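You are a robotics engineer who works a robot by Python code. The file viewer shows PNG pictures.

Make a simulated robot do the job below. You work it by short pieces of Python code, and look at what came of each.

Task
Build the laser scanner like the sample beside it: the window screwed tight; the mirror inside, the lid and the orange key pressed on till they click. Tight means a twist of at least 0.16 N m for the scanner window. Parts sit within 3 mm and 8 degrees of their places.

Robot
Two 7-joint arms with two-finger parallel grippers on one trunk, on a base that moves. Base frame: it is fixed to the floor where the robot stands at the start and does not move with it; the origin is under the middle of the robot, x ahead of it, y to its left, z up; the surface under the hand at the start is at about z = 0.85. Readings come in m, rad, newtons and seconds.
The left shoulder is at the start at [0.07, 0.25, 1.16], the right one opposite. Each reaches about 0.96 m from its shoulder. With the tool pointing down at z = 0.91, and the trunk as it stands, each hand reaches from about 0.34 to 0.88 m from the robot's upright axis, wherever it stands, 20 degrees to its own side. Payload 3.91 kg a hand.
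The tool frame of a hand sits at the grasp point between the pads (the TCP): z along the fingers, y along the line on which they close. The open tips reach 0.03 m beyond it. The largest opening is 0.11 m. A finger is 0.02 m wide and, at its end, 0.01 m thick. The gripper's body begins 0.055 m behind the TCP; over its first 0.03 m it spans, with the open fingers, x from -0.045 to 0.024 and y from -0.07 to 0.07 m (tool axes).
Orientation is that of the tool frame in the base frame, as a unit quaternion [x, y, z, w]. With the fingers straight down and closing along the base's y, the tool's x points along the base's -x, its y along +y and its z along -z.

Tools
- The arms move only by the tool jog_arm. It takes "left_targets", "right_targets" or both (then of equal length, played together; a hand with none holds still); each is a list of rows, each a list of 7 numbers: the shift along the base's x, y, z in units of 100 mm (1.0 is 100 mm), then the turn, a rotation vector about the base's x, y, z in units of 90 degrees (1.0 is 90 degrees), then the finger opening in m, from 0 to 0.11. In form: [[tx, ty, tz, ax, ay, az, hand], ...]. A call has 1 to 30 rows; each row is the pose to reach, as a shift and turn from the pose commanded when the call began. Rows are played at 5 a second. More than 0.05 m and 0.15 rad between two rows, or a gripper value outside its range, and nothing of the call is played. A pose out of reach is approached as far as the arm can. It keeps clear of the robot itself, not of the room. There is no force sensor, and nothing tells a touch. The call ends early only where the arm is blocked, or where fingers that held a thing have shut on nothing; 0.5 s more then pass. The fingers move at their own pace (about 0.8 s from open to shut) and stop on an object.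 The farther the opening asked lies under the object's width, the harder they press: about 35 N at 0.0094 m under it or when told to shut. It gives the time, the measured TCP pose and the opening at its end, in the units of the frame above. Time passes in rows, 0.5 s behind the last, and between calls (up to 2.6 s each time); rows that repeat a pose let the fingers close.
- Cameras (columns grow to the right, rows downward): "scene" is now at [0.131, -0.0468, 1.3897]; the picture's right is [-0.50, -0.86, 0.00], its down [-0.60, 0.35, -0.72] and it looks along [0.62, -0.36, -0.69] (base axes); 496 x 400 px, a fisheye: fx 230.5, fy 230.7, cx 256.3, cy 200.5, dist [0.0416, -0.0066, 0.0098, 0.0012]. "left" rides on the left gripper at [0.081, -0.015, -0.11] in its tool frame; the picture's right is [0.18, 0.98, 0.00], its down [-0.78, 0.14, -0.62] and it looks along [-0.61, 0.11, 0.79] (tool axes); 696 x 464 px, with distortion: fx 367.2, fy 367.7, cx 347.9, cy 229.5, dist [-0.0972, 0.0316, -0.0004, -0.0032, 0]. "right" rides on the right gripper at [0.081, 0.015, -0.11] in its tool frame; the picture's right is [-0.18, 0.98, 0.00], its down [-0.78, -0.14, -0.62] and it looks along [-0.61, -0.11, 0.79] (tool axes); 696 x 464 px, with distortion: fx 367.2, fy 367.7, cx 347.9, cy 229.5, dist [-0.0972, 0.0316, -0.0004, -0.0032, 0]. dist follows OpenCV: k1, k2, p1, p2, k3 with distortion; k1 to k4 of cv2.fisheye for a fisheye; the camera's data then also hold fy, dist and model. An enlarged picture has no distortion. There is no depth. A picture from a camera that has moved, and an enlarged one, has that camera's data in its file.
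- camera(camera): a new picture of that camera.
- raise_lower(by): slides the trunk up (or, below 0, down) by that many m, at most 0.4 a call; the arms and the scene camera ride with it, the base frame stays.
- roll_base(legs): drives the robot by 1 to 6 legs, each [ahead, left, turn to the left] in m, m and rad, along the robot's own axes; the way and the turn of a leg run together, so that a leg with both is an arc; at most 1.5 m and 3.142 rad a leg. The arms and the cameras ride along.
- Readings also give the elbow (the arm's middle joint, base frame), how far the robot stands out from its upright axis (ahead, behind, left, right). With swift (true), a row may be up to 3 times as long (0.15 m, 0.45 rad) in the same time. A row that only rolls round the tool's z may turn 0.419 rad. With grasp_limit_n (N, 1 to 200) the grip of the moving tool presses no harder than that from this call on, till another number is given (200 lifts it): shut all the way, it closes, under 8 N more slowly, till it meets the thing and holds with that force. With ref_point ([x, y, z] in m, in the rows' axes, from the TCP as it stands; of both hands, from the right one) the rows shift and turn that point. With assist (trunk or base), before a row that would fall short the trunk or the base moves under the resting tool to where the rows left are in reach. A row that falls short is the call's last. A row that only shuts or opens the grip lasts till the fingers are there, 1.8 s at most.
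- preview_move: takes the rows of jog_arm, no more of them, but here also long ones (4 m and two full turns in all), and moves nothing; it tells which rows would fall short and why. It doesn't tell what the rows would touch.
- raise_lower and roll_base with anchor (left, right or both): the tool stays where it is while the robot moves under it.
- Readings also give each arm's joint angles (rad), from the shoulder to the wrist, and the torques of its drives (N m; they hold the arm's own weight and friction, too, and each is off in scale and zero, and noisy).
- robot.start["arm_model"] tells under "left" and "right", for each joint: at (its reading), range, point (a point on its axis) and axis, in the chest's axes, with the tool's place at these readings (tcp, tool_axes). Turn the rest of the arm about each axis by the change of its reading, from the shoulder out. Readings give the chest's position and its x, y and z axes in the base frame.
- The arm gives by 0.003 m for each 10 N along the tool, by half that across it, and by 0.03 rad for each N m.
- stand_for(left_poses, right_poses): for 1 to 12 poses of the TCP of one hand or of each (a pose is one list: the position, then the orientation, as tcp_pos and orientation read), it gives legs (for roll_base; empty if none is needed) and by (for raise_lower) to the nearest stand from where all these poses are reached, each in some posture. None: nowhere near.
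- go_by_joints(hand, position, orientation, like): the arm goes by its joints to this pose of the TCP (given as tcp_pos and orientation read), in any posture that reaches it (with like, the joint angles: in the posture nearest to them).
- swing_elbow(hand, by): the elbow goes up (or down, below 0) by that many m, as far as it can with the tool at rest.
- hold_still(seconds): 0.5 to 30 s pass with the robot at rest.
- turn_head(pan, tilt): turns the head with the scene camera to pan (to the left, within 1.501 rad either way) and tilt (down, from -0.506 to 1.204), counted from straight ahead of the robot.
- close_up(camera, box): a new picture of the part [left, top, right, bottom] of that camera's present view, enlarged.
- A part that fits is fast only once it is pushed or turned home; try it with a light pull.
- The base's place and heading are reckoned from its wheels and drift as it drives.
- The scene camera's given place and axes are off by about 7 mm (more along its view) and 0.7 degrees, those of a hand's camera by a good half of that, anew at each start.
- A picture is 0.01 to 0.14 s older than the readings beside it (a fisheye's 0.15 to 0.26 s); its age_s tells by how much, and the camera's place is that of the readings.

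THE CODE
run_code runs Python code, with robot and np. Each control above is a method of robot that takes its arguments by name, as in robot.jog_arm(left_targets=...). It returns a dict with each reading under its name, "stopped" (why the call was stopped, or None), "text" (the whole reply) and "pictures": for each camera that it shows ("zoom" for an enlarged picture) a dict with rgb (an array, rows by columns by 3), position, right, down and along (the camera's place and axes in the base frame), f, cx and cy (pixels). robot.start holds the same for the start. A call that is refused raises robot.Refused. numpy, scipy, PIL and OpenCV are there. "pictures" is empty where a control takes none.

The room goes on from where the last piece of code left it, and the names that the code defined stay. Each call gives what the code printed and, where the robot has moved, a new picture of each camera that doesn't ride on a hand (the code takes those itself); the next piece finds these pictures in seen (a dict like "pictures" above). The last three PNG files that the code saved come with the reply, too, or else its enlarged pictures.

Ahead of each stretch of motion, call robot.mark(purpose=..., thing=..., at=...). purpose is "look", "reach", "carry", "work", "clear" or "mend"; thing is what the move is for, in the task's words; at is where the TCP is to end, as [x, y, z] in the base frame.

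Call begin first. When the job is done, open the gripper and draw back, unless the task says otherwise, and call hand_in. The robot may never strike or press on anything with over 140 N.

Request:
begin()

```text
The code runs in /workdir/runs/start0.
t: 0.0
left_tcp_pos: [0.5777, 0.0204, 1.1998]
left_orientation: [0.0, 1.0, 0.001, -0.001]
left_finger_gap: 0.1099
left_joint angles: [1.752, 0.269, -1.211, 1.471, -1.426, 1.988, -1.876]
left_joint torques: [26.96, 1.47, 7.57, -2.24, 0.05, -0.12, -0.1]
left_elbow: [0.4507, 0.3391, 1.239]
right_tcp_pos: [0.4319, -0.5557, 1.2149]
right_orientation: [0.0, 1.0, 0.001, 0.0]
right_finger_gap: 0.1099
right_joint angles: [0.122, 2.025, 0.122, 1.73, 2.061, -1.728, 0.197]
right_joint torques: [9.38, 20.49, 7.93, -1.93, -0.11, -0.11, 0.18]
right_elbow: [0.0673, -0.6082, 1.3417]
trunk travel left (down, up): [-0.595, 0.345]
robot x, y, heading: [0.0041, 0.0033, -0.002]
stands out: [0.627, 0.29, 0.416, 0.687]
chest position: [0.003, -0.0018, 1.1603]
chest axes: [[1.0, 0.0, -0.0033], [0.0, 1.0, 0.0017], [0.0033, -0.0017, 1.0]]
head pan, tilt: [-0.527, 0.761]
at 0 s; pictures: scene
```

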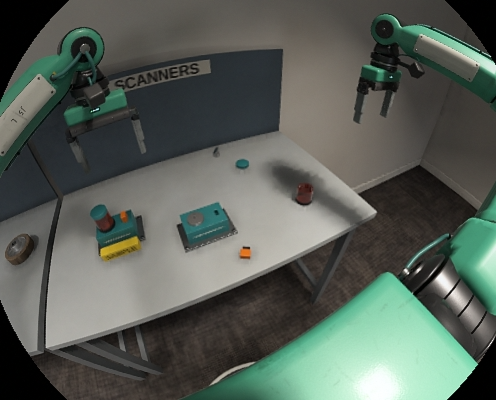

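```python
from PIL import Image
import cv2
print(robot.start.keys())
print(robot.start['arm_model'])
def save(p,name):
    Image.fromarray(np.asarray(p['rgb']).astype(np.uint8)).save(name)
def info(p):
    return {k:v for k,v in p.items() if k!='rgb'}
r=robot.close_up(camera='scene',box=[80,190,160,270]); z1=r['pictures']['zoom']; save(z1,'z1.png'); print(info(z1), z1['rgb'].shape)
r=robot.close_up(camera='scene',box=[170,185,260,275]); z2=r['pictures']['zoom']; save(z2,'z2.png'); print(info(z2))
r=robot.close_up(camera='scene',box=[200,110,325,215]); z3=r['pictures']['zoom']; save(z3,'z3.png'); print(info(z3))
```

```text
dict_keys(['stopped', 'text', 't', 'left_tcp_pos', 'left_orientation', 'left_finger_gap', 'left_joint angles', 'left_joint torques', 'left_elbow', 'right_tcp_pos', 'right_orientation', 'right_finger_gap', 'right_joint angles', 'right_joint torques', 'right_elbow', 'trunk travel left (down, up)', 'robot x, y, heading', 'stands out', 'chest position', 'chest axes', 'head pan, tilt', 'pictures', 'arm_model'])
{'left': {'at': [1.75283, 0.26913, -1.21196, 1.47096, -1.42524, 1.98758, -1.87693], 'range': [[-1.15192, 2.96706], [-0.40143, 2.56563], [-2.56563, 2.56563], [0.03491, 2.51327], [-2.86234, 2.86234], [-2.00713, 2.00713], [-3.00197, 3.00197]], 'point': [[0.0662, 0.1764, 0.0003], [0.0662, 0.252, 0.0001], [0.1799, 0.2839, 0.0214], [0.4488, 0.3404, 0.0788], [0.4996, 0.2444, 0.1299], [0.5685, 0.0253, 0.2327], [0.5688, 0.0251, 0.1777]], 'axis': [[0.0, -1.0, 0.0017], [-0.1842, 0.0017, 0.9829], [-0.9475, -0.2661, -0.1771], [0.2642, -0.3401, -0.9025], [-0.2735, 0.8709, -0.4083], [0.9534, 0.3016, 0.0047], [-0.0057, 0.0023, 1.0]], 'slides': [False, False, False, False, False, False, False], 'tcp': [0.5695, 0.0248, 0.0427], 'tool_axes': [[-1.0, -0.0002, -0.0057],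 [-0.0002, 1.0, -0.0023], [0.0057, -0.0023, -1.0]]}, 'right': {'at': [0.12182, 2.02511, 0.1227, 1.72892, 2.06158, -1.72753, 0.19809], 'range': [[-1.15192, 2.96706], [-0.40143, 2.56563], [-2.56563, 2.56563], [0.03491, 2.51327], [-2.86234, 2.86234], [-2.00713, 2.00713], [-3.00197, 3.00197]], 'point': [[0.0662, -0.1724, 0.0008], [0.0662, -0.248, 0.001], [0.0596, -0.3558, 0.0534], [0.0637, -0.6061, 0.1804], [0.1802, -0.6006, 0.2089], [0.4236, -0.5516, 0.2494], [0.424, -0.5517, 0.1944]], 'axis': [[0.0, -1.0, 0.0017], [-0.9922, -0.0002, -0.1247], [-0.0547, -0.8978, 0.437], [-0.2326, 0.4371, 0.8688], [0.9675, 0.1948, 0.1611], [0.1968, -0.9804, 0.0034], [0.0056, -0.0023, -1.0]], 'slides': [False, False, False, False, False, False, False], 'tcp': [0.4247, -0.552, 0.0594], 'tool_axes': [[-1.0, 0.0, -0.0056], [0.0, 1.0, -0.0023], [0.0056, -0.0023, -1.0]]}}
{'position': array([ 0.131 , -0.0468,  1.3897]), 'right': array([-5.029e-01, -8.643e-01,  2.000e-04]), 'down': array([-0.5981,  0.3478, -0.722 ]), 'along': array([ 0.624 , -0.3632, -0.6919]), 'f': 956.7, 'cx': 917.4, 'cy': 93.4, 'age_s': 0.229} (496, 496, 3)
{'position': array([ 0.131 , -0.0468,  1.3897]), 'right': array([-5.029e-01, -8.643e-01,  2.000e-04]), 'down': array([-0.5981,  0.3478, -0.722 ]), 'along': array([ 0.624 , -0.3632, -0.6919]), 'f': 1180.0, 'cx': 476.2, 'cy': 83.9, 'age_s': 0.229}
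{'position': array([ 0.131 , -0.0468,  1.3897]), 'right': array([-5.029e-01, -8.643e-01,  2.000e-04]), 'down': array([-0.5981,  0.3478, -0.722 ]), 'along': array([ 0.624 , -0.3632, -0.6919]), 'f': 852.7, 'cx': 222.0, 'cy': 400.5, 'age_s': 0.229}
at 0 s; pictures: z1.png, z2.png, z3.png
```

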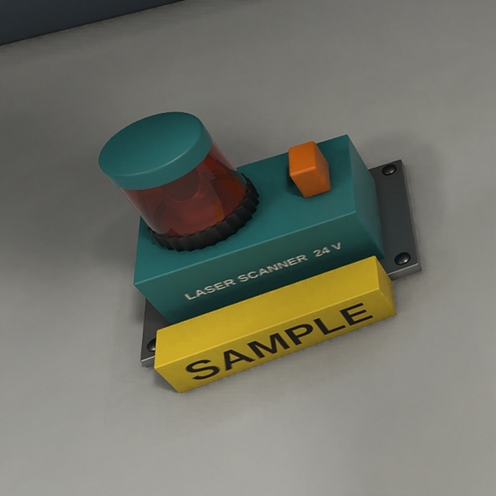

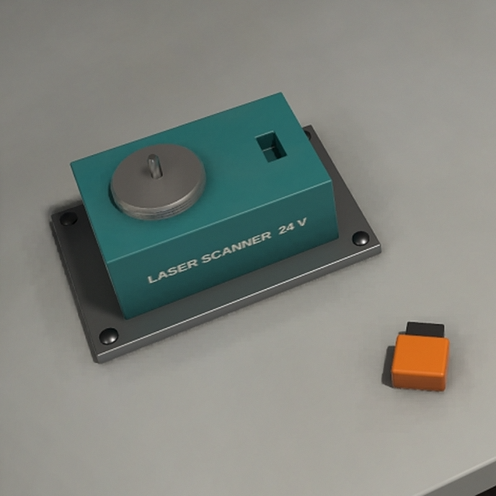

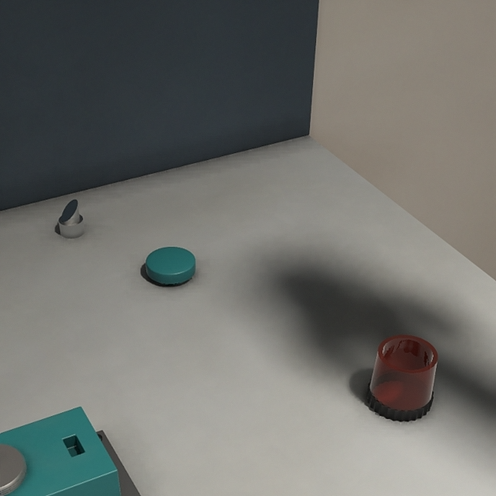

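```python
r=robot.camera(camera='left'); L0=r['pictures']['left']; save(L0,'l0.png'); print(info(L0))
r=robot.camera(camera='right'); R0=r['pictures']['right']; save(R0,'r0.png'); print(info(R0))
S0=robot.start['pictures']['scene']; print(info(S0))
def zoom(cam,box):
    return robot.close_up(camera=cam,box=[float(b) for b in box])['pictures']['zoom']
zs=[zoom('scene',b) for b in ([204,140,228,164],[230,152,254,176],[288,178,320,210],[233,241,257,265],[85,200,125,240],[183,200,227,240])]
im=np.vstack([np.hstack([cv2.resize(z['rgb'],(496,496)) for z in zs[:3]]),np.hstack([cv2.resize(z['rgb'],(496,496)) for z in zs[3:]])])
Image.fromarray(im).save('m.png')
for z in zs: print(z['f'],z['cx'],z['cy'],z['rgb'].shape)
```

```text
{'position': array([0.4964, 0.0085, 1.3089]), 'right': array([-0.1778,  0.9841,  0.0016]), 'down': array([0.776 , 0.1392, 0.6153]), 'along': array([ 0.6053,  0.1106, -0.7883]), 'f': 367.2, 'cx': 347.9, 'cy': 229.5, 'fy': 367.7, 'dist': array([-0.0972,  0.0316, -0.0004, -0.0032,  0.    ]), 'model': 'radial', 'age_s': 0.016}
{'position': array([ 0.3524, -0.5425,  1.325 ]), 'right': array([ 1.784e-01,  9.840e-01, -1.000e-04]), 'down': array([ 0.7766, -0.1407,  0.6141]), 'along': array([ 0.6041, -0.1097, -0.7893]), 'f': 367.2, 'cx': 347.9, 'cy': 229.5, 'fy': 367.7, 'dist': array([-0.0972,  0.0316, -0.0004, -0.0032,  0.    ]), 'model': 'radial', 'age_s': 0.04}
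{'position': array([ 0.131 , -0.0468,  1.3897]), 'right': array([-5.029e-01, -8.643e-01,  2.000e-04]), 'down': array([-0.5981,  0.3478, -0.722 ]), 'along': array([ 0.624 , -0.3632, -0.6919]), 'f': 230.5, 'cx': 256.3, 'cy': 200.5, 'fy': 230.7, 'dist': array([ 0.0416, -0.0066,  0.0098,  0.0012]), 'model': 'fisheye', 'age_s': 0.229}
1850.3 580.6 647.6 (496, 496, 3)
1850.3 364.4 544.4 (496, 496, 3)
1850.3 -142.5 301.4 (496, 496, 3)
1850.3 341.1 -181.2 (496, 496, 3)
1843.0 1657.8 59.1 (496, 496, 3)
1850.3 671.9 85.1 (496, 496, 3)
at 0 s; pictures: l0.png, r0.png, m.png
```

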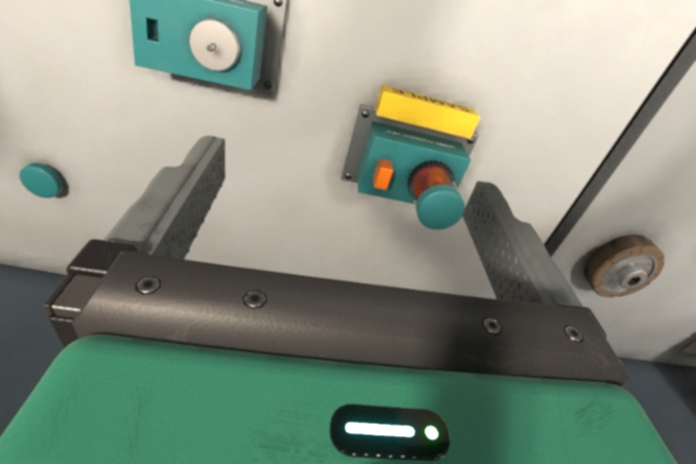

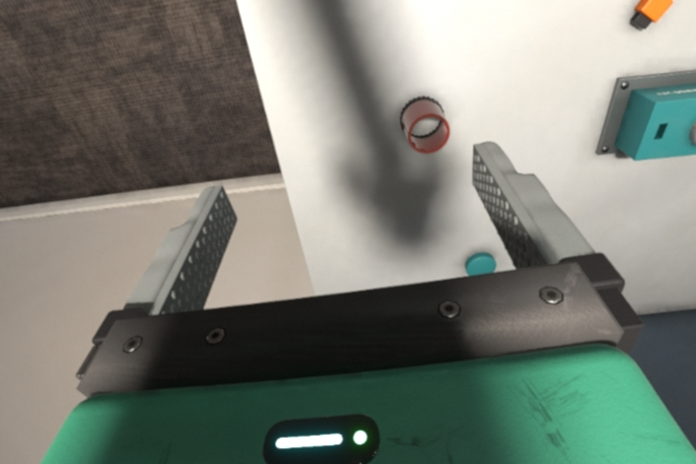

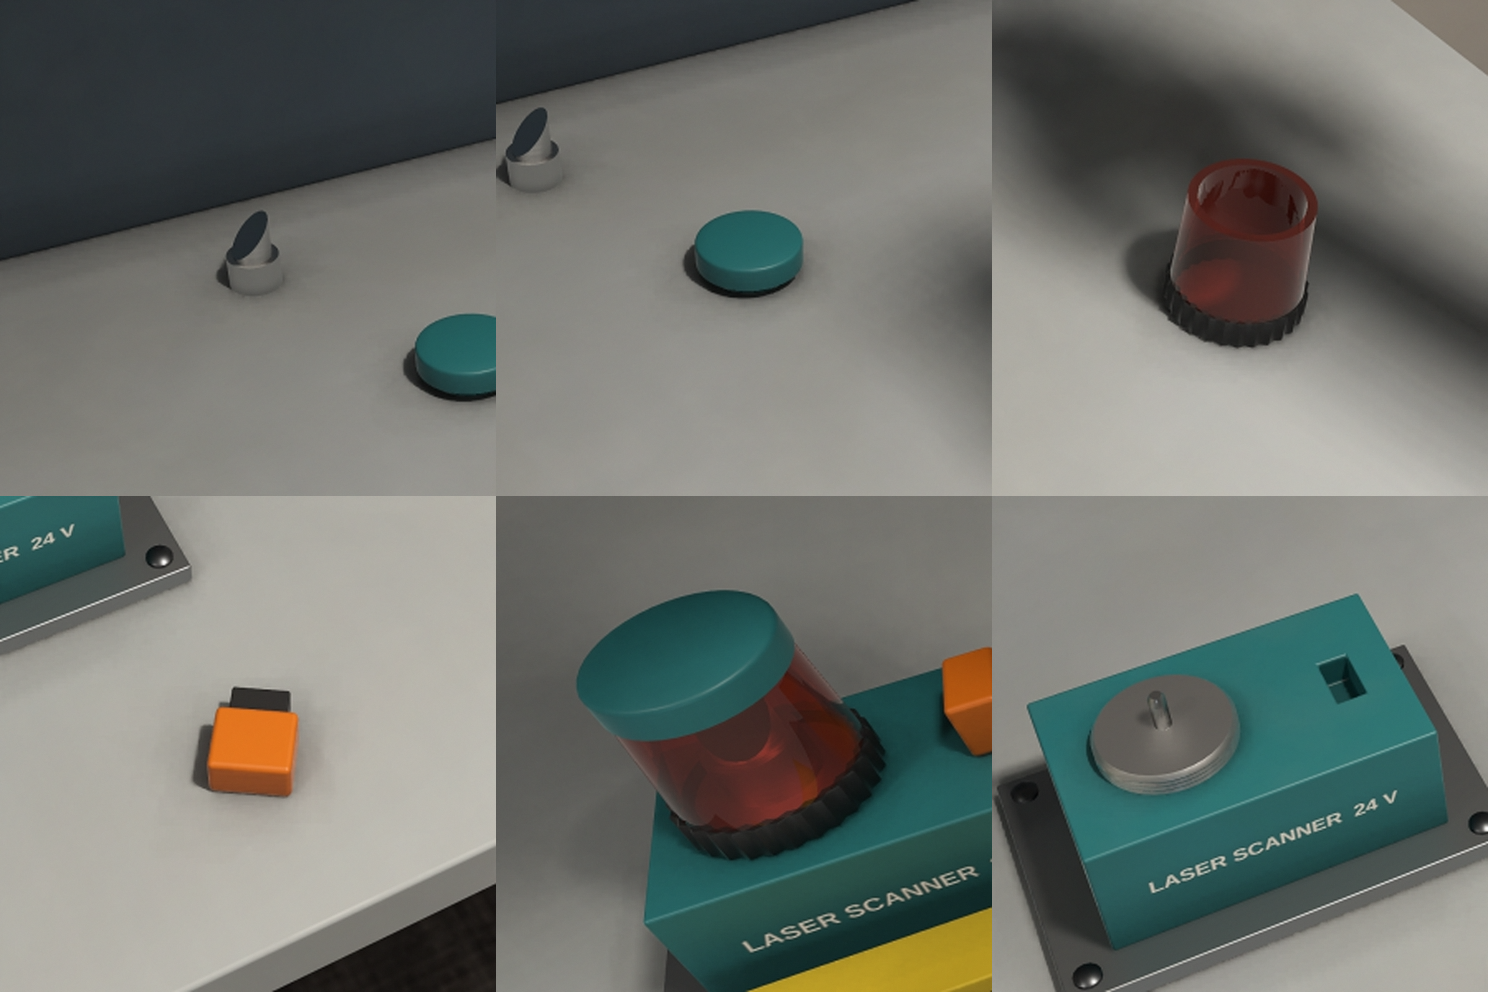

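```python
zl=[zoom('left',b) for b in ([120,0,300,120],[350,120,500,240])]
zr=[zoom('right',b) for b in ([380,85,480,165],[606,0,696,60],[576,70,696,170],[450,240,510,290])]
for z in zl+zr: print(z['f'],z['cx'],z['cy'],z['rgb'].shape)
def mont(zs,n,name):
    ims=[z['rgb'] if isinstance(z,dict) else z for z in zs]
    H=max(i.shape[0] for i in ims); W=max(i.shape[1] for i in ims)
    rows=(len(ims)+n-1)//n
    M=np.zeros((rows*H,n*W,3),np.uint8)
    for k,i in enumerate(ims):
        M[(k//n)*H:(k//n)*H+i.shape[0],(k%n)*W:(k%n)*W+i.shape[1]]=i
    Image.fromarray(M).save(name)
mont(zl,2,'a.png'); mont(zr,2,'b.png')
```

```text
1276.3 849.1 843.2 (460, 696, 3)
1372.6 51.2 419.7 (460, 696, 3)
2013.6 -114.6 814.3 (460, 696, 3)
2447.0 -1840.8 1660.7 (460, 696, 3)
1522.7 -916.7 716.3 (460, 696, 3)
3291.8 -860.2 -95.2 (460, 696, 3)
at 0 s; pictures: a.png, b.png
```

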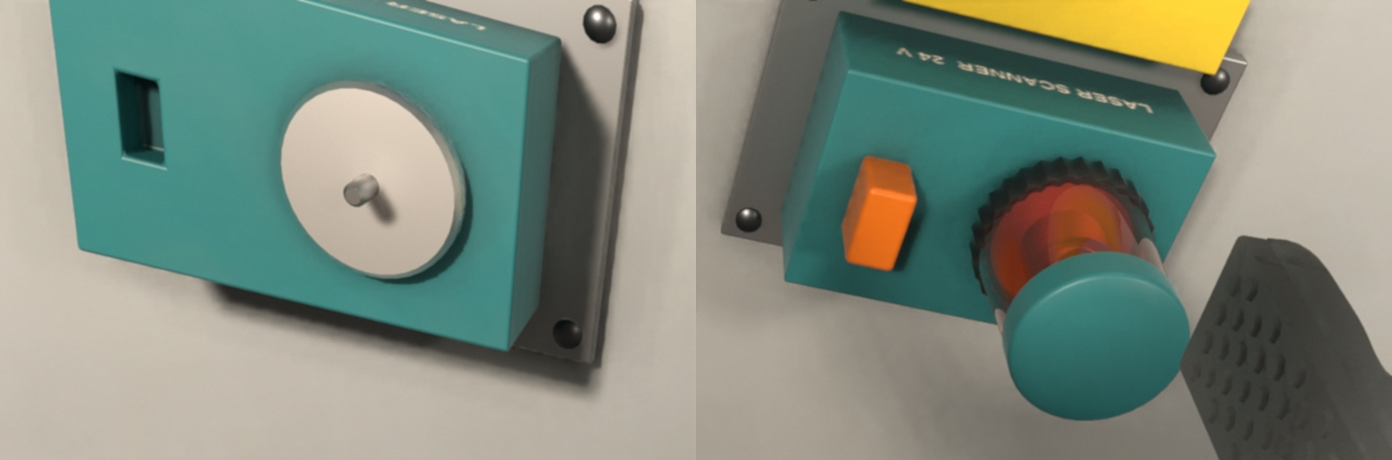

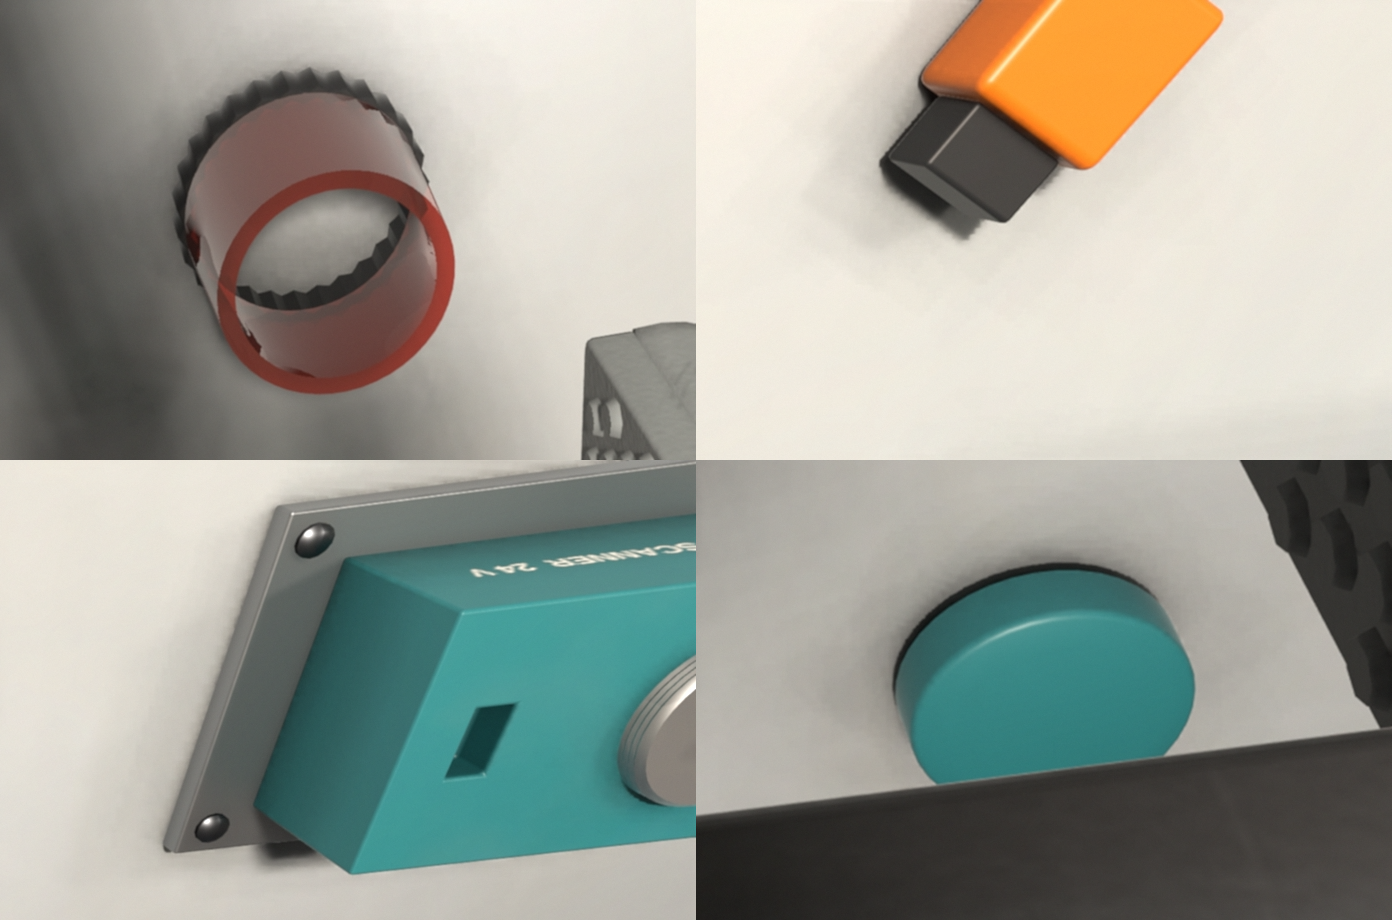

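```python
from scipy.spatial.transform import Rotation as Rot
from scipy.optimize import least_squares
def camR(p): return np.array([p['right'],p['down'],p['along']],float).T
def ray(p,u,v):
    f=p['f']; fy=p.get('fy',f)
    if 'dist' in p and p.get('dist') is not None:
        K=np.array([[f,0,p['cx']],[0,fy,p['cy']],[0,0,1.]])
        pt=np.array([[[u,v]]],float)
        if p['model']=='fisheye': n=cv2.fisheye.undistortPoints(pt,K,np.array(p['dist'],float))[0,0]
        else: n=cv2.undistortPoints(pt,K,np.array(p['dist'],float))[0,0]
    else: n=np.array([(u-p['cx'])/f,(v-p['cy'])/fy])
    d=camR(p)@np.array([n[0],n[1],1.]); return np.array(p['position'],float),d/np.linalg.norm(d)
def proj(p,X):
    X=np.atleast_2d(X).astype(float); c=(X-p['position'])@np.linalg.inv(camR(p)).T
    f=p['f']; fy=p.get('fy',f)
    if 'dist' in p and p.get('dist') is not None:
        K=np.array([[f,0,p['cx']],[0,fy,p['cy']],[0,0,1.]])
        if p['model']=='fisheye': return cv2.fisheye.projectPoints(c[None],np.zeros(3),np.zeros(3),K,np.array(p['dist'],float))[0].reshape(-1,2)
        return cv2.projectPoints(c,np.zeros(3),np.zeros(3),K,np.array(p['dist'],float))[0].reshape(-1,2)
    return np.c_[f*c[:,0]/c[:,2]+p['cx'],fy*c[:,1]/c[:,2]+p['cy']]
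def onz(p,u,v,z):
    o,d=ray(p,u,v); return o+d*(z-o[2])/d[2]
def tri(obs):
    A=np.zeros((3,3));b=np.zeros(3);rs=[ray(*o) for o in obs]
    for o,d in rs:
        M=np.eye(3)-np.outer(d,d);A+=M;b+=M@o
    X=np.linalg.solve(A,b)
    return X,[round(1000*np.linalg.norm(np.cross(X-o,d)),1) for o,d in rs]
np.set_printoptions(precision=4,suppress=True,linewidth=160)
A=zl[0];B=zr[2]
print('box far right top',tri([(z2,282,92),(A,79,248),(B,353,414)]), tri([(A,79,248),(B,353,414)]))
print('box near right top',tri([(z2,332,181),(B,463,151)]))
print('box far left top',tri([(z2,70,161),(A,507,349)]))
print('box near left top',tri([(z2,106,262),(A,529,60)]))
print('slot far right',tri([(z2,275,131),(A,121,157),(B,444,319)]),tri([(A,121,157),(B,444,319)]))
print('slot far left',tri([(A,167,169),(B,486,317)]))
print('slot near left',tri([(A,160,81),(B,518,242)]))
print('slot near right',tri([(A,113,68),(B,476,246)]))
print('spindle top',tri([(z2,153,158),(A,355,193)]))
print('screw near left',tri([(z2,109,336),(A,599,23)]))
print('screw far left',tri([(z2,68,218),(A,567,333)]))
print('screw near right',tri([(z2,361,238),(B,314,80)]))
print('window top',tri([(zs[2],1252-992,199),(zr[0],336,282)]))
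print('lid top',tri([(zs[1],749-496,241),(zr[3],1053-696,712-460)]),tri([(L0,41,179),(zr[3],1053-696,712-460)]))
print('sample lid top',tri([(z1,152,144),(zl[1],1098-696,347)]))
print('sample box near left',tri([(z1,134,284),(zl[1],1215-696,154)]))
print('sample box near right',tri([(z1,354,210),(zl[1],848-696,70)]))
print('sample key top',tri([(z1,307,155),(zl[1],880-696,230)]))
print('key plug corners',tri([(zs[3],231,688-496),(zr[1],1004-696,221)]),tri([(zs[3],290,691-496),(zr[1],929-696,166)]))
print('mirror base',onz(zs[0],255,278,0.85))
```

```text
box far right top (array([ 0.6291, -0.2   ,  0.8997]), [np.float64(3.0), np.float64(0.6), np.float64(2.5)]) (array([ 0.6298, -0.1993,  0.9015]), [np.float64(0.7), np.float64(0.7)])
box near right top (array([ 0.5492, -0.1959,  0.8998]), [np.float64(2.6), np.float64(2.6)])
box far left top (array([ 0.6387, -0.0753,  0.8945]), [np.float64(0.3), np.float64(0.3)])
box near left top (array([ 0.5582, -0.0707,  0.8947]), [np.float64(0.5), np.float64(0.5)])
slot far right (array([ 0.6013, -0.1836,  0.8996]), [np.float64(3.0), np.float64(0.8), np.float64(2.3)]) (array([ 0.6021, -0.1829,  0.9014]), [np.float64(0.4), np.float64(0.4)])
slot far left (array([ 0.6035, -0.1707,  0.9011]), [np.float64(0.8), np.float64(0.8)])
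slot near left (array([ 0.5811, -0.1697,  0.9005]), [np.float64(0.8), np.float64(0.8)])
slot near right (array([ 0.58  , -0.1816,  0.9012]), [np.float64(0.7), np.float64(0.7)])
spindle top (array([ 0.5959, -0.1136,  0.9162]), [np.float64(0.5), np.float64(0.5)])
screw near left (array([ 0.552 , -0.0593,  0.8437]), [np.float64(0.4), np.float64(0.4)])
screw far left (array([ 0.647 , -0.0645,  0.8427]), [np.float64(0.3), np.float64(0.3)])
screw near right (array([ 0.542 , -0.2065,  0.8506]), [np.float64(2.5), np.float64(2.5)])
window top (array([ 0.5468, -0.4771,  0.8981]), [np.float64(2.3), np.float64(2.3)])
lid top (array([ 0.8337, -0.3893,  0.8575]), [np.float64(2.8), np.float64(2.8)]) (array([ 0.8314, -0.389 ,  0.8599]), [np.float64(2.6), np.float64(2.6)])
sample lid top (array([0.7169, 0.1583, 0.9599]), [np.float64(1.0), np.float64(1.0)])
sample box near left (array([0.6781, 0.2008, 0.8911]), [np.float64(0.7), np.float64(0.7)])
sample box near right (array([0.6698, 0.0731, 0.8937]), [np.float64(0.2), np.float64(0.2)])
sample key top (array([0.713 , 0.0905, 0.9156]), [np.float64(2.0), np.float64(2.0)])
key plug corners (array([ 0.4747, -0.201 ,  0.8537]), [np.float64(2.2), np.float64(2.2)]) (array([ 0.463 , -0.2174,  0.8553]), [np.float64(2.8), np.float64(2.8)])
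mirror base [ 0.9508 -0.3233  0.85  ]
at 0 s; pictures: none, as the robot has not moved
```

```python
for uv in [(47,347),(377,211),(279,131),(62,197),(200,153),(200,296)]:
    print(uv,onz(S0,*uv,0.845))
for uv in [(160,373),(313,303),(297,268)]:
    print('floor',uv,onz(S0,*uv,0.0))
def avgzoom(cam,box,n=4):
    zs=[zoom(cam,box) for _ in range(n)]
    z=dict(zs[0]); z['f32']=np.mean([q['rgb'].astype(np.float32) for q in zs],0); z['rgb']=z['f32'].round().astype(np.uint8); return z
def enh(z,box,s=3,gain=None):
    a=(z['f32'] if 'f32' in z else z['rgb'].astype(np.float32))[box[1]:box[3],box[0]:box[2]]
    lo,hi=np.percentile(a,0.5),np.percentile(a,99.5)
    a=np.clip((a-lo)/(hi-lo),0,1)**(gain or 1.0)*255
    return cv2.resize(a,None,fx=s,fy=s,interpolation=cv2.INTER_CUBIC).clip(0,255).astype(np.uint8)
s1=avgzoom('scene',[92,208,116,232]); s2=avgzoom('left',[410,160,460,210]); s3=avgzoom('left',[195,32,230,62]); s4=avgzoom('scene',[186,206,206,226]); s5=avgzoom('scene',[204,140,228,164])
mont([enh(s1,[120,120,380,380],2.5),enh(s2,[130,10,570,450],1.5),enh(s3,[250,130,450,330],3),enh(s4,[190,190,310,310],5),enh(s5,[195,195,315,315],5)],3,'a.png')
```

```text
(47, 347) [0.4175 0.4248 0.845 ]
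(377, 211) [ 0.3612 -0.6748  0.845 ]
(279, 131) [ 1.0144 -0.6976  0.845 ]
(62, 197) [1.0742 0.3999 0.845 ]
(200, 153) [ 1.0183 -0.2686  0.845 ]
(200, 296) [ 0.3946 -0.0372  0.845 ]
floor (160, 373) [0.4522 0.3882 0.    ]
floor (313, 303) [ 0.4017 -0.6166  0.    ]
floor (297, 268) [ 0.6664 -0.6814  0.    ]
at 0 s; pictures: a.png
```

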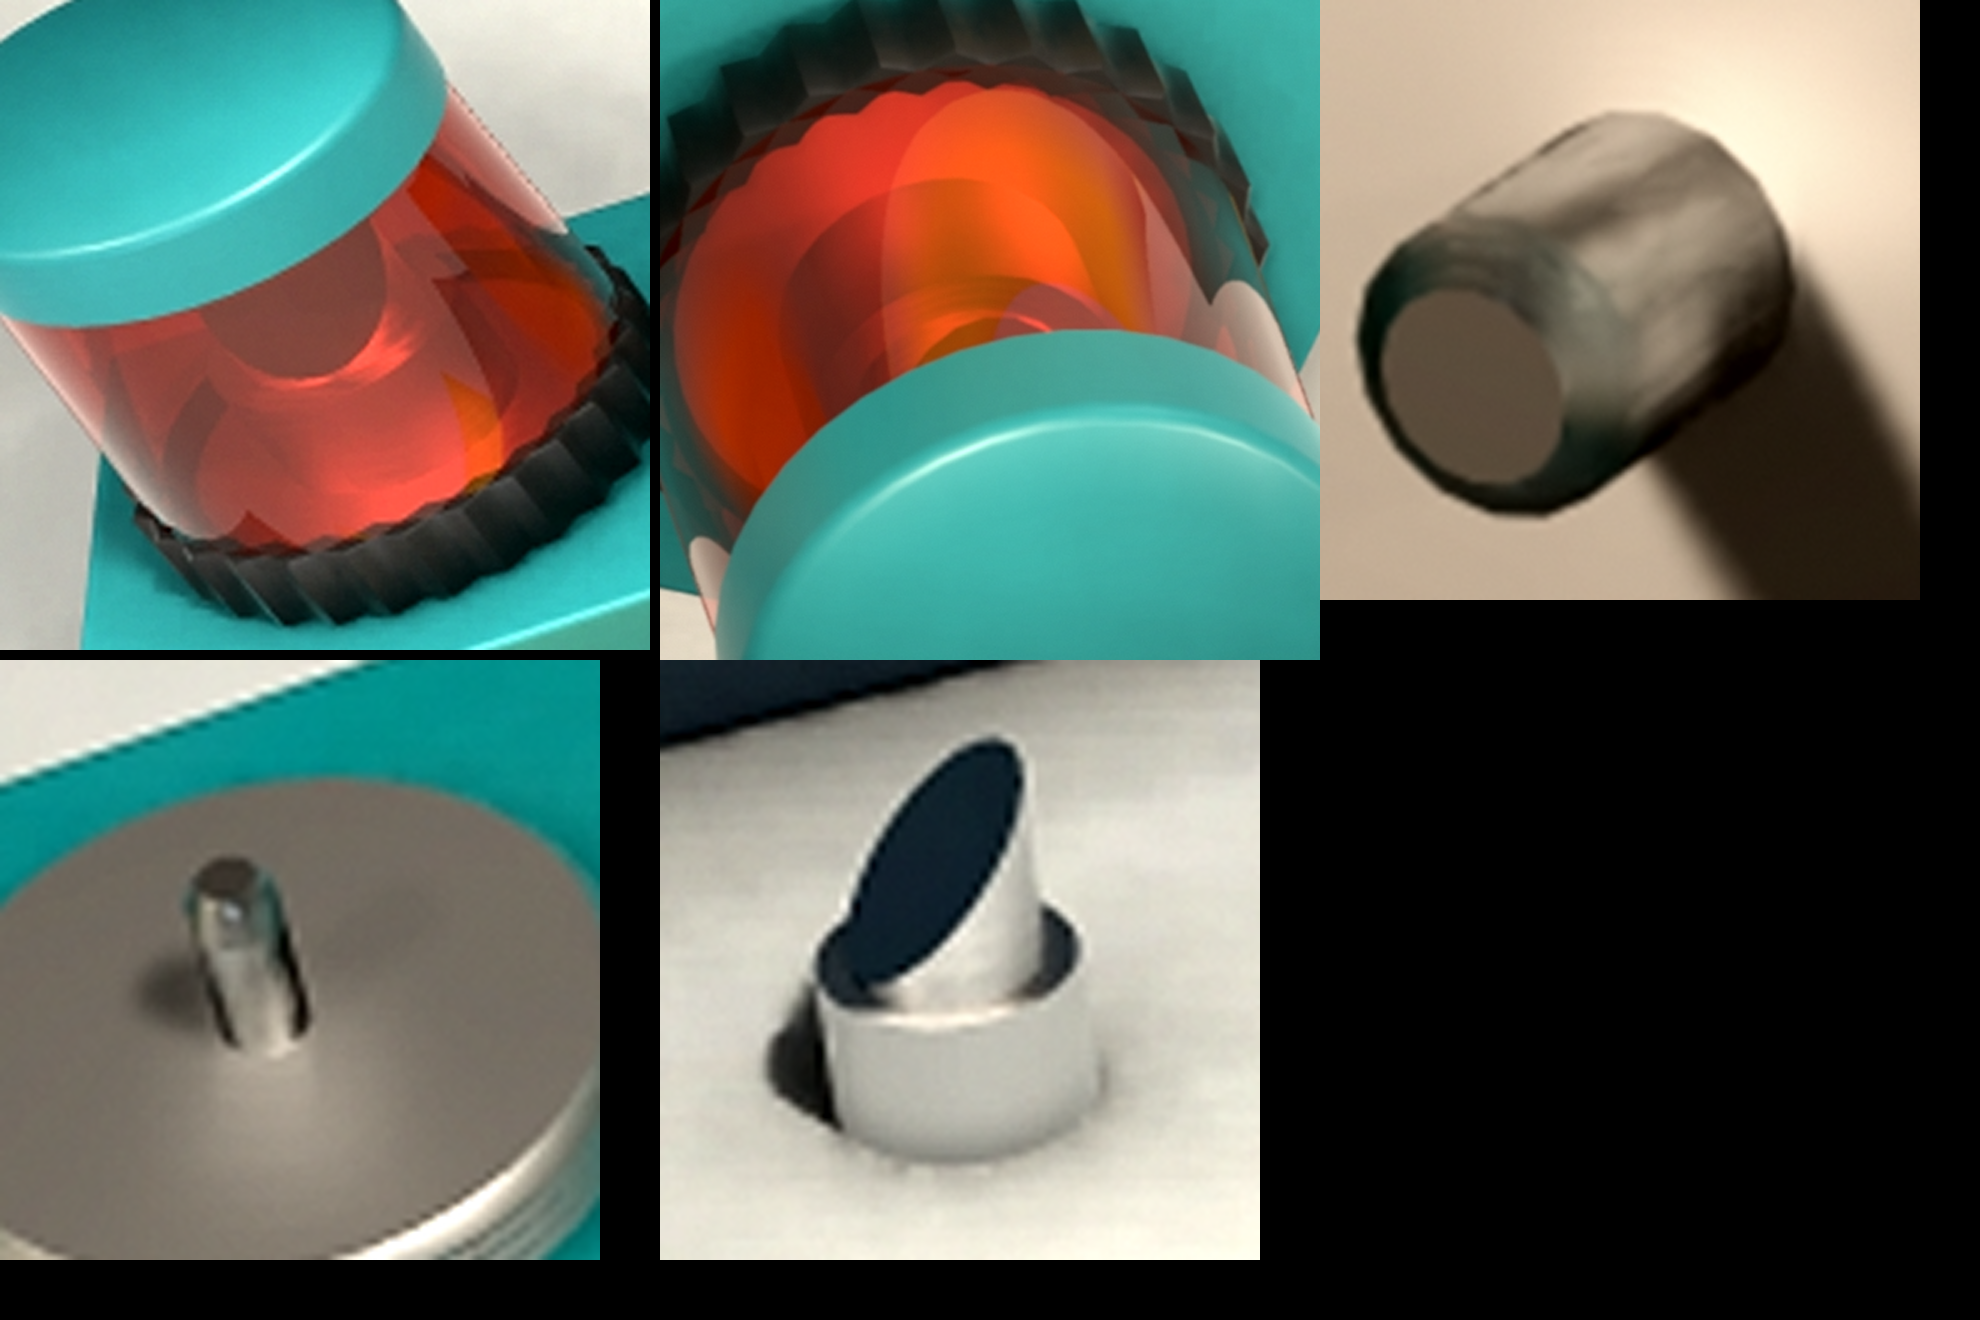

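```python
Rdown=Rot.from_quat([0,1,0,0])
def Ryaw(deg,tilt=0):
    # tilt>0: fingers lean toward the heading 'deg'
    return Rot.from_euler('z',deg,degrees=True)*Rot.from_euler('y',-tilt,degrees=True)*Rdown
print(Ryaw(0,30).as_matrix())
def pose(p,R): return [float(x) for x in p]+[float(x) for x in R.as_quat()]
P=[pose([0.955,-0.325,0.88],Ryaw(-10)),pose([0.95,-0.325,0.96],Ryaw(-10)),pose([0.595,-0.112,0.94],Ryaw(60)),pose([0.547,-0.477,0.9],Ryaw(60)),pose([0.833,-0.389,0.88],Ryaw(0)),pose([0.595,-0.112,1.03],Ryaw(60))]
print(robot.stand_for(right_poses=P)['text'])
for t in (45,30,20):
    K=[pose([0.44,-0.19,0.875],Ryaw(-35,t)),pose([0.591,-0.19,0.925],Ryaw(-93,t-90))]
    print(t,robot.stand_for(right_poses=P+K)['text'])
    K=[pose([0.44,-0.19,0.875],Ryaw(145,-t)),pose([0.591,-0.19,0.925],Ryaw(87,90-t))]
    print(t,'flip',robot.stand_for(right_poses=P+K)['text'])
```

```text
[[-0.866  0.     0.5  ]
 [ 0.     1.     0.   ]
 [-0.5    0.    -0.866]]
legs: [[0.3, -0.075, 0.0]]
by: 0.1
45 legs: [[0.3, -0.075, 0.0]]
by: 0.1
45 flip legs: [[0.3, -0.075, 0.0]]
by: 0.1
30 legs: [[0.3, -0.075, 0.0]]
by: 0.2
30 flip legs: [[0.3, -0.075, 0.0]]
by: 0.2
20 legs: [[0.3, -0.075, 0.0]]
by: 0.2
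20 flip legs: [[0.3, -0.075, 0.0]]
by: 0.2
at 0 s; pictures: scene
```

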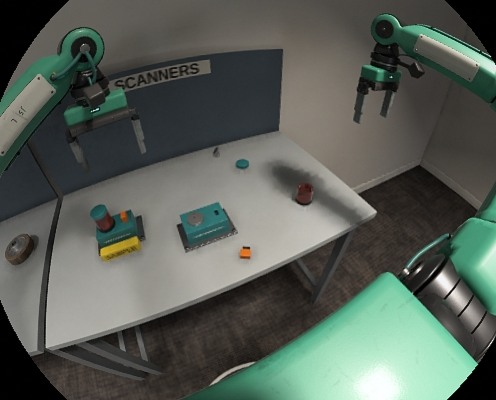

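```python
AM=robot.start['arm_model']
def fk(hand,q,pts=False):
    m=AM[hand]; R=np.eye(3); t=np.zeros(3); P=[];Ax=[]
    for i in range(7):
        a=np.array(m['axis'][i]); a=a/np.linalg.norm(a); p=np.array(m['point'][i])
        P.append(R@p+t); Ax.append(R@a)
        Ri=Rot.from_rotvec(a*(q[i]-m['at'][i])).as_matrix()
        t=t+R@(p-Ri@p); R=R@Ri
    T=R@np.array(m['tcp'])+t; RT=R@np.array(m['tool_axes']).T
    return (T,RT,np.array(P),np.array(Ax)) if pts else (T,RT)
def ik(hand,p,R,chest,q0,w=0.01):
    m=AM[hand]; rg=np.array(m['range']); Rm=R.as_matrix()
    def f(q):
        T,RT=fk(hand,q); return np.r_[(T+chest-p)*10,Rot.from_matrix(RT@Rm.T).as_rotvec()*2,w*(q-q0)]
    s=least_squares(f,np.clip(q0,rg[:,0]+.03,rg[:,1]-.03),bounds=(rg[:,0]+.02,rg[:,1]-.02),max_nfev=60)
    r=f(s.x); return s.x,np.linalg.norm(r[:3])/10,np.linalg.norm(r[3:6])/2
q0=np.array(robot.start['right_joint angles'])
for dx,dy,dz in [(0.15,0,0),(0.18,0,0),(0.18,-0.05,0.08),(0.2,0,0.1)]:
    ch=np.array([0.003+dx,-0.0018+dy,1.1603+dz]); q=q0
    print(dx,dy,dz)
    for nm,p,R in [('mirror up',[0.955,-0.325,0.98],Ryaw(-10)),('mirror',[0.955,-0.325,0.88],Ryaw(-10)),('spindle up',[0.595,-0.112,1.0],Ryaw(60)),('spindle',[0.595,-0.112,0.94],Ryaw(60)),('window',[0.547,-0.477,0.9],Ryaw(90)),('win on',[0.595,-0.112,0.95],Ryaw(120)),('win 0',[0.595,-0.112,0.95],Ryaw(0)),('win -120',[0.595,-0.112,0.95],Ryaw(-120)),('lid',[0.833,-0.389,0.88],Ryaw(0)),('key',[0.44,-0.19,0.875],Ryaw(-35,35)),('key in',[0.591,-0.19,0.925],Ryaw(-93,-55))]:
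        q,e,ea=ik('right',np.array(p),R,ch,q); print('  ',nm,q.round(2),round(e,4),round(ea,3),'elbow',(fk('right',q,True)[2][3]+ch).round(2))
```

```text
0.15 0 0
   mirror up [-1.13  2.55  0.76  1.21  2.12 -1.02  0.54] 0.0532 0.219 elbow [ 0.53 -0.46  1.29]
   mirror [-1.13  2.55  0.58  1.34  2.17 -0.74  0.56] 0.0848 0.279 elbow [ 0.53 -0.47  1.29]
   spindle up [-1.12  2.55  1.16  2.15  1.81 -1.25  0.39] 0.0 0.0 elbow [ 0.53 -0.46  1.3 ]
   spindle [-1.13  2.55  0.99  2.18  1.7  -1.06  0.4 ] 0.0124 0.051 elbow [ 0.53 -0.46  1.3 ]
   window [-1.13  1.53  0.93  2.14  1.45 -1.41 -1.02] 0.0 0.0 elbow [ 0.23 -0.65  1.15]
   win on [-1.13  2.55  1.02  2.18  1.72 -1.09 -0.64] 0.0098 0.041 elbow [ 0.53 -0.46  1.3 ]
   win 0 [-1.13  2.55  1.02  2.18  1.72 -1.09  1.45] 0.0098 0.041 elbow [ 0.53 -0.46  1.3 ]
   win -120 [-0.98  2.55  0.78  2.09  2.12 -0.87  2.98] 0.0306 0.296 elbow [ 0.51 -0.46  1.34]
   lid [-1.13  2.55  0.46  1.35  2.25 -0.89  0.3 ] 0.0069 0.026 elbow [ 0.53 -0.47  1.29]
   key [-1.13  2.55  0.73  2.49  1.22 -1.2   2.51] 0.0744 0.352 elbow [ 0.53 -0.46  1.29]
   key in [-1.13  2.04  0.64  2.17  2.72 -0.43  1.57] 0.0 0.0 elbow [ 0.4  -0.6   1.23]
0.18 0 0
   mirror up [-1.13  2.55  0.77  1.23  2.12 -1.07  0.56] 0.0367 0.155 elbow [ 0.56 -0.46  1.29]
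   mirror [-1.13  2.55  0.57  1.36  2.16 -0.77  0.58] 0.0671 0.229 elbow [ 0.56 -0.47  1.29]
   spindle up [-1.09  2.55  1.14  2.24  1.81 -1.22  0.46] 0.0 0.0 elbow [ 0.56 -0.46  1.31]
   spindle [-1.13  2.55  1.    2.26  1.67 -1.07  0.49] 0.0102 0.042 elbow [ 0.56 -0.46  1.3 ]
   window [-1.13  1.44  0.95  2.21  1.41 -1.45 -1.03] 0.0 0.0 elbow [ 0.22 -0.65  1.14]
   win on [-1.13  2.55  1.03  2.26  1.69 -1.1  -0.56] 0.0076 0.032 elbow [ 0.56 -0.46  1.3 ]
   win 0 [-1.13  2.55  1.03  2.26  1.69 -1.1   1.53] 0.0076 0.032 elbow [ 0.56 -0.46  1.3 ]
   win -120 [-0.92  2.55  0.72  2.17  2.15 -0.81  2.98] 0.0336 0.318 elbow [ 0.53 -0.46  1.36]
   lid [-1.13  2.48  0.52  1.43  2.13 -0.93  0.39] 0.0 0.0 elbow [ 0.55 -0.49  1.28]
   key [-1.13  2.55  0.73  2.49  1.29 -1.19  2.49] 0.0891 0.423 elbow [ 0.56 -0.46  1.29]
   key in [-1.13  1.97  0.64  2.25  2.57 -0.41  1.69] 0.0 0.0 elbow [ 0.41 -0.61  1.22]
0.18 -0.05 0.08
   mirror up [-1.13  2.55  0.67  1.41  2.08 -0.8   0.69] 0.0711 0.249 elbow [ 0.56 -0.51  1.37]
   mirror [-1.13  2.55  0.51  1.52  2.08 -0.55  0.71] 0.1192 0.31 elbow [ 0.56 -0.52  1.37]
   spindle up [-1.13  2.55  0.98  2.27  1.64 -0.92  0.51] 0.0438 0.167 elbow [ 0.56 -0.51  1.38]
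   spindle [-1.13  2.55  0.82  2.28  1.52 -0.75  0.52] 0.0675 0.218 elbow [ 0.56 -0.51  1.37]
   window [-1.13  1.64  0.62  2.22  1.27 -1.16 -0.8 ] 0.0 0.0 elbow [ 0.29 -0.7   1.24]
   win on [-1.13  2.55  0.84  2.28  1.54 -0.78 -0.53] 0.063 0.21 elbow [ 0.56 -0.51  1.37]
   win 0 [-1.13  2.55  0.84  2.28  1.54 -0.78  1.56] 0.0629 0.21 elbow [ 0.56 -0.51  1.37]
   win -120 [-1.13  2.55  0.76  2.12  2.04 -0.68  2.98] 0.0616 0.421 elbow [ 0.56 -0.51  1.37]
   lid [-1.13  2.55  0.39  1.59  2.1  -0.61  0.52] 0.0398 0.113 elbow [ 0.56 -0.52  1.37]
   key [-1.13  2.55  0.53  2.49  1.01 -0.87  2.55] 0.1159 0.519 elbow [ 0.56 -0.52  1.37]
   key in [-1.13  2.55  0.24  2.2   1.37  0.44  2.98] 0.0055 0.036 elbow [ 0.56 -0.52  1.37]
0.2 0 0.1
   mirror up [-1.13  2.55  0.57  1.38  2.15 -0.79  0.59] 0.0558 0.194 elbow [ 0.58 -0.47  1.39]
   mirror [-1.13  2.55  0.42  1.5   2.15 -0.52  0.62] 0.1077 0.269 elbow [ 0.58 -0.47  1.39]
   spindle up [-1.13  2.55  0.88  2.32  1.56 -0.93  0.55] 0.0218 0.083 elbow [ 0.58 -0.46  1.4 ]
   spindle [-1.13  2.55  0.71  2.31  1.43 -0.74  0.57] 0.0473 0.15 elbow [ 0.58 -0.46  1.39]
   window [-0.84  2.49 -0.38  2.16  1.32 -0.11 -0.49] 0.0 0.0 elbow [ 0.51 -0.5   1.46]
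   win on [-1.13  2.55  0.74  2.32  1.45 -0.77 -0.48] 0.0424 0.14 elbow [ 0.58 -0.46  1.39]
   win 0 [-1.13  2.55  0.74  2.32  1.45 -0.77  1.61] 0.0424 0.14 elbow [ 0.58 -0.46  1.39]
   win -120 [-1.13  2.55  0.66  2.14  2.   -0.65  2.98] 0.043 0.383 elbow [ 0.58 -0.46  1.39]
   lid [-1.13  2.55  0.27  1.57  2.21 -0.54  0.39] 0.0336 0.087 elbow [ 0.58 -0.47  1.39]
   key [-1.13  2.55  0.34  2.49  0.83 -0.81  2.63] 0.1109 0.509 elbow [ 0.58 -0.47  1.39]
   key in [-1.13  2.55  0.07  2.18  1.26  0.58  2.98] 0.0031 0.023 elbow [ 0.58 -0.47  1.39]
at 0 s; pictures: none, as the robot has not moved
```

```python
seq=[('mirror up',[0.955,-0.325,0.98],Ryaw(-10)),('mirror',[0.955,-0.325,0.875],Ryaw(-10)),('spindle up',[0.595,-0.112,1.0],Ryaw(60)),('spindle',[0.595,-0.112,0.93],Ryaw(60)),('window',[0.547,-0.477,0.9],Ryaw(90)),('win on',[0.595,-0.112,0.95],Ryaw(120)),('win 0',[0.595,-0.112,0.95],Ryaw(0)),('win -120',[0.595,-0.112,0.95],Ryaw(-120)),('lid',[0.833,-0.389,0.88],Ryaw(0)),('key',[0.44,-0.19,0.875],Ryaw(-35,35)),('key in',[0.591,-0.19,0.925],Ryaw(-93,-55))]
for dx,dy,dz in [(0.15,0,0),(0.18,0,0),(0.2,0,0.0)]:
    ch=np.array([0.003+dx,-0.0018+dy,1.1603+dz]); q=np.array([1.7,0.5,1.2,1.0,1.5,-1.6,1.0])
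    print(dx,dy,dz)
    for nm,p,R in seq:
        q,e,ea=ik('right',np.array(p),R,ch,q); print('  ',nm,q.round(2),round(e,4),round(ea,3),'elbow',(fk('right',q,True)[2][3]+ch).round(2))
print(robot.stand_for(right_poses=P[:1])['text'])
z=zoom('scene',[150,280,350,400]); save(z,'a.png')
```

```text
0.15 0 0
   mirror up [ 1.28  0.23 -0.37  0.68  0.45 -1.9   0.22] 0.0 0.0 elbow [ 0.6  -0.33  1.07]
   mirror [ 1.16  0.22 -0.38  0.62  0.44 -1.73  0.21] 0.0 0.0 elbow [ 0.59 -0.33  1.02]
   spindle up [ 1.19  0.56 -1.06  2.15  1.45 -1.99  0.44] 0.0 0.0 elbow [ 0.55 -0.45  1.04]
   spindle [ 1.08  0.59 -1.15  2.15  1.3  -1.89  0.38] 0.0 0.0 elbow [ 0.53 -0.46  1.01]
   window [ 1.02  1.6  -1.24  2.14  1.46 -1.37 -1.02] 0.0 0.0 elbow [ 0.23 -0.65  1.16]
   win on [ 1.32  0.64 -1.36  2.15  1.44 -1.73 -0.62] 0.0 0.0 elbow [ 0.54 -0.47  1.09]
   win 0 [ 1.22  0.62 -1.24  2.15  1.39 -1.82  1.46] 0.0 0.0 elbow [ 0.54 -0.47  1.05]
   win -120 [ 0.69  0.52 -0.68  2.18  1.05 -1.99  2.98] 0.0389 0.331 elbow [ 0.46 -0.44  0.9 ]
   lid [ 1.03  0.75 -0.88  1.31  1.11 -1.74  0.39] 0.0 0.0 elbow [ 0.49 -0.51  1.02]
   key [ 1.45  0.33 -2.12  2.49  1.01 -1.99  2.92] 0.0363 0.159 elbow [ 0.6  -0.36  1.11]
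   key in [ 1.17  1.26 -1.5   2.17  2.1  -0.68  2.1 ] 0.0 0.0 elbow [ 0.35 -0.62  1.11]
0.18 0 0
   mirror up [ 1.19  0.31 -0.44  0.91  0.58 -1.99  0.32] 0.0 0.0 elbow [ 0.61 -0.36  1.04]
   mirror [ 1.06  0.3  -0.45  0.86  0.56 -1.82  0.3 ] 0.0 0.0 elbow [ 0.59 -0.36  0.99]
   spindle up [ 1.19  0.57 -1.07  2.24  1.48 -1.99  0.52] 0.0 0.0 elbow [ 0.57 -0.45  1.04]
   spindle [ 1.08  0.61 -1.17  2.23  1.31 -1.89  0.46] 0.0 0.0 elbow [ 0.55 -0.46  1.01]
   window [ 1.04  1.68 -1.3   2.21  1.46 -1.34 -1.02] 0.0 0.0 elbow [ 0.23 -0.65  1.18]
   win on [ 1.35  0.66 -1.4   2.24  1.45 -1.7  -0.54] 0.0 0.0 elbow [ 0.57 -0.48  1.09]
   win 0 [ 1.26  0.64 -1.3   2.24  1.42 -1.78  1.55] 0.0 0.0 elbow [ 0.57 -0.47  1.06]
   win -120 [ 0.6   0.52 -0.63  2.28  1.01 -1.99  2.98] 0.0438 0.367 elbow [ 0.46 -0.44  0.88]
   lid [ 0.95  0.79 -0.82  1.43  1.11 -1.77  0.43] 0.0 0.0 elbow [ 0.49 -0.52  1.  ]
   key [ 1.43  0.27 -2.14  2.49  1.07 -1.99  2.98] 0.0477 0.193 elbow [ 0.63 -0.34  1.1 ]
   key in [ 1.22  1.31 -1.59  2.25  2.08 -0.63  2.1 ] 0.0 0.0 elbow [ 0.36 -0.63  1.12]
0.2 0 0.0
   mirror up [ 1.17  0.41 -0.58  1.03  0.77 -1.99  0.43] 0.0 0.0 elbow [ 0.62 -0.4   1.03]
   mirror [ 1.04  0.4  -0.61  0.99  0.74 -1.82  0.41] 0.0 0.0 elbow [ 0.6  -0.4   0.99]
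   spindle up [ 1.19  0.57 -1.07  2.29  1.5  -1.99  0.58] 0.0 0.0 elbow [ 0.59 -0.45  1.04]
   spindle [ 1.07  0.61 -1.18  2.29  1.32 -1.89  0.51] 0.0 0.0 elbow [ 0.57 -0.46  1.01]
   window [ 1.05  1.73 -1.34  2.26  1.46 -1.31 -1.02] 0.0 0.0 elbow [ 0.23 -0.65  1.19]
   win on [ 1.36  0.66 -1.42  2.29  1.46 -1.69 -0.48] 0.0 0.0 elbow [ 0.59 -0.48  1.1 ]
   win 0 [ 1.28  0.65 -1.33  2.29  1.43 -1.76  1.6 ] 0.0 0.0 elbow [ 0.59 -0.48  1.07]
   win -120 [ 0.53  0.52 -0.6   2.34  0.99 -1.99  2.98] 0.047 0.388 elbow [ 0.46 -0.44  0.87]
   lid [ 0.9   0.82 -0.77  1.51  1.11 -1.79  0.46] 0.0 0.0 elbow [ 0.5  -0.53  1.  ]
   key [ 1.4   0.25 -2.13  2.49  1.1  -1.99  2.98] 0.0561 0.22 elbow [ 0.65 -0.33  1.09]
   key in [ 1.25  1.35 -1.64  2.3   2.06 -0.6   2.11] 0.0 0.0 elbow [ 0.37 -0.64  1.13]
legs: [[0.3, 0.0, 0.0]]
by: 0.0
at 0 s; pictures: scene, a.png
```

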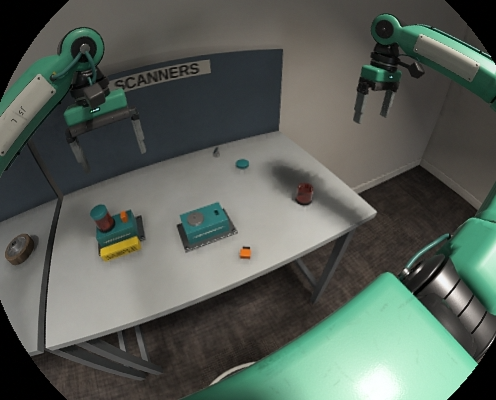

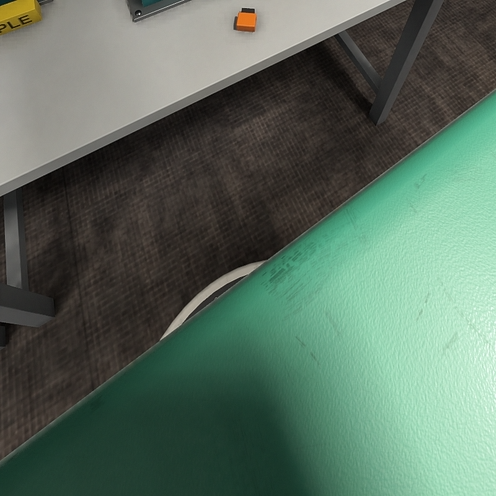

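```python
sampS0=avgzoom('scene',[85,198,145,258]); sampL0=avgzoom('left',[345,115,495,235]); baseL0=avgzoom('left',[125,0,275,100]); baseS0=avgzoom('scene',[178,195,232,249])
ch=np.array([0.183,-0.0018,1.1603])
qh,e,ea=ik('right',np.array([0.93,-0.325,0.98]),Ryaw(-5),ch,np.array([1.4,0.6,-1.2,1.0,1.3,-1.6,0.6])); print(qh,e,ea)
for s in np.linspace(0,1,9):
    T,RT,Pp,_=fk('right',q0+(qh-q0)*s,True); print((T+ch).round(3),RT[:,2].round(2),(Pp[3]+ch).round(2))
robot.mark(purpose='reach',thing='mirror',at=[0.95,-0.325,0.88])
r=robot.roll_base(legs=[[0.18,0,0]]); print(r['text'])
```

```text
[ 1.4166  0.594  -1.2309  1.0585  1.3359 -1.7278  0.5118] 2.673179240047994e-07 3.336857019493863e-06
[ 0.607 -0.554  1.219] [ 0. -0. -1.] [ 0.25 -0.61  1.34]
[ 0.609 -0.611  1.169] [ 0.06  0.11 -0.99] [ 0.24 -0.63  1.27]
[ 0.625 -0.638  1.104] [ 0.08  0.21 -0.97] [ 0.25 -0.65  1.2 ]
[ 0.66  -0.634  1.037] [ 0.07  0.29 -0.95] [ 0.29 -0.65  1.14]
[ 0.711 -0.601  0.981] [ 0.04  0.34 -0.94] [ 0.34 -0.63  1.09]
[ 0.769 -0.545  0.945] [-0.01  0.34 -0.94] [ 0.4  -0.61  1.07]
[ 0.829 -0.475  0.933] [-0.04  0.29 -0.96] [ 0.47 -0.57  1.06]
[ 0.884 -0.399  0.945] [-0.05  0.17 -0.98] [ 0.54 -0.52  1.08]
[ 0.93  -0.325  0.98 ] [ 0.  0. -1.] [ 0.59 -0.46  1.12]
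t: 1.7
left_tcp_pos: [0.7515, 0.0195, 1.2003]
left_orientation: [0.0, 1.0, 0.001, 0.001]
left_finger_gap: 0.1099
left_joint angles: [1.754, 0.269, -1.211, 1.473, -1.422, 1.99, -1.874]
left_joint torques: [24.89, 1.65, 7.68, -2.61, -0.08, -0.08, -0.05]
left_elbow: [0.6323, 0.3369, 1.2391]
right_tcp_pos: [0.6067, -0.5573, 1.2151]
right_orientation: [0.001, 1.0, 0.001, 0.001]
right_finger_gap: 0.1099
right_joint angles: [0.129, 2.023, 0.12, 1.731, 2.061, -1.731, 0.199]
right_joint torques: [9.23, 20.39, 7.97, -2.1, -0.09, -0.06, 0.05]
right_elbow: [0.2431, -0.6071, 1.337]
trunk travel left (down, up): [-0.595, 0.345]
robot x, y, heading: [0.1804, -0.0026, -0.002]
stands out: [0.623, 0.29, 0.416, 0.688]
chest position: [0.1785, -0.0014, 1.1602]
chest axes: [[1.0, -0.0022, -0.0011], [0.0022, 1.0, 0.0017], [0.0011, -0.0017, 1.0]]
head pan, tilt: [-0.527, 0.761]
at 2 s; pictures: scene, 063_zoom.png, 064_zoom.png, 065_zoom.png
```

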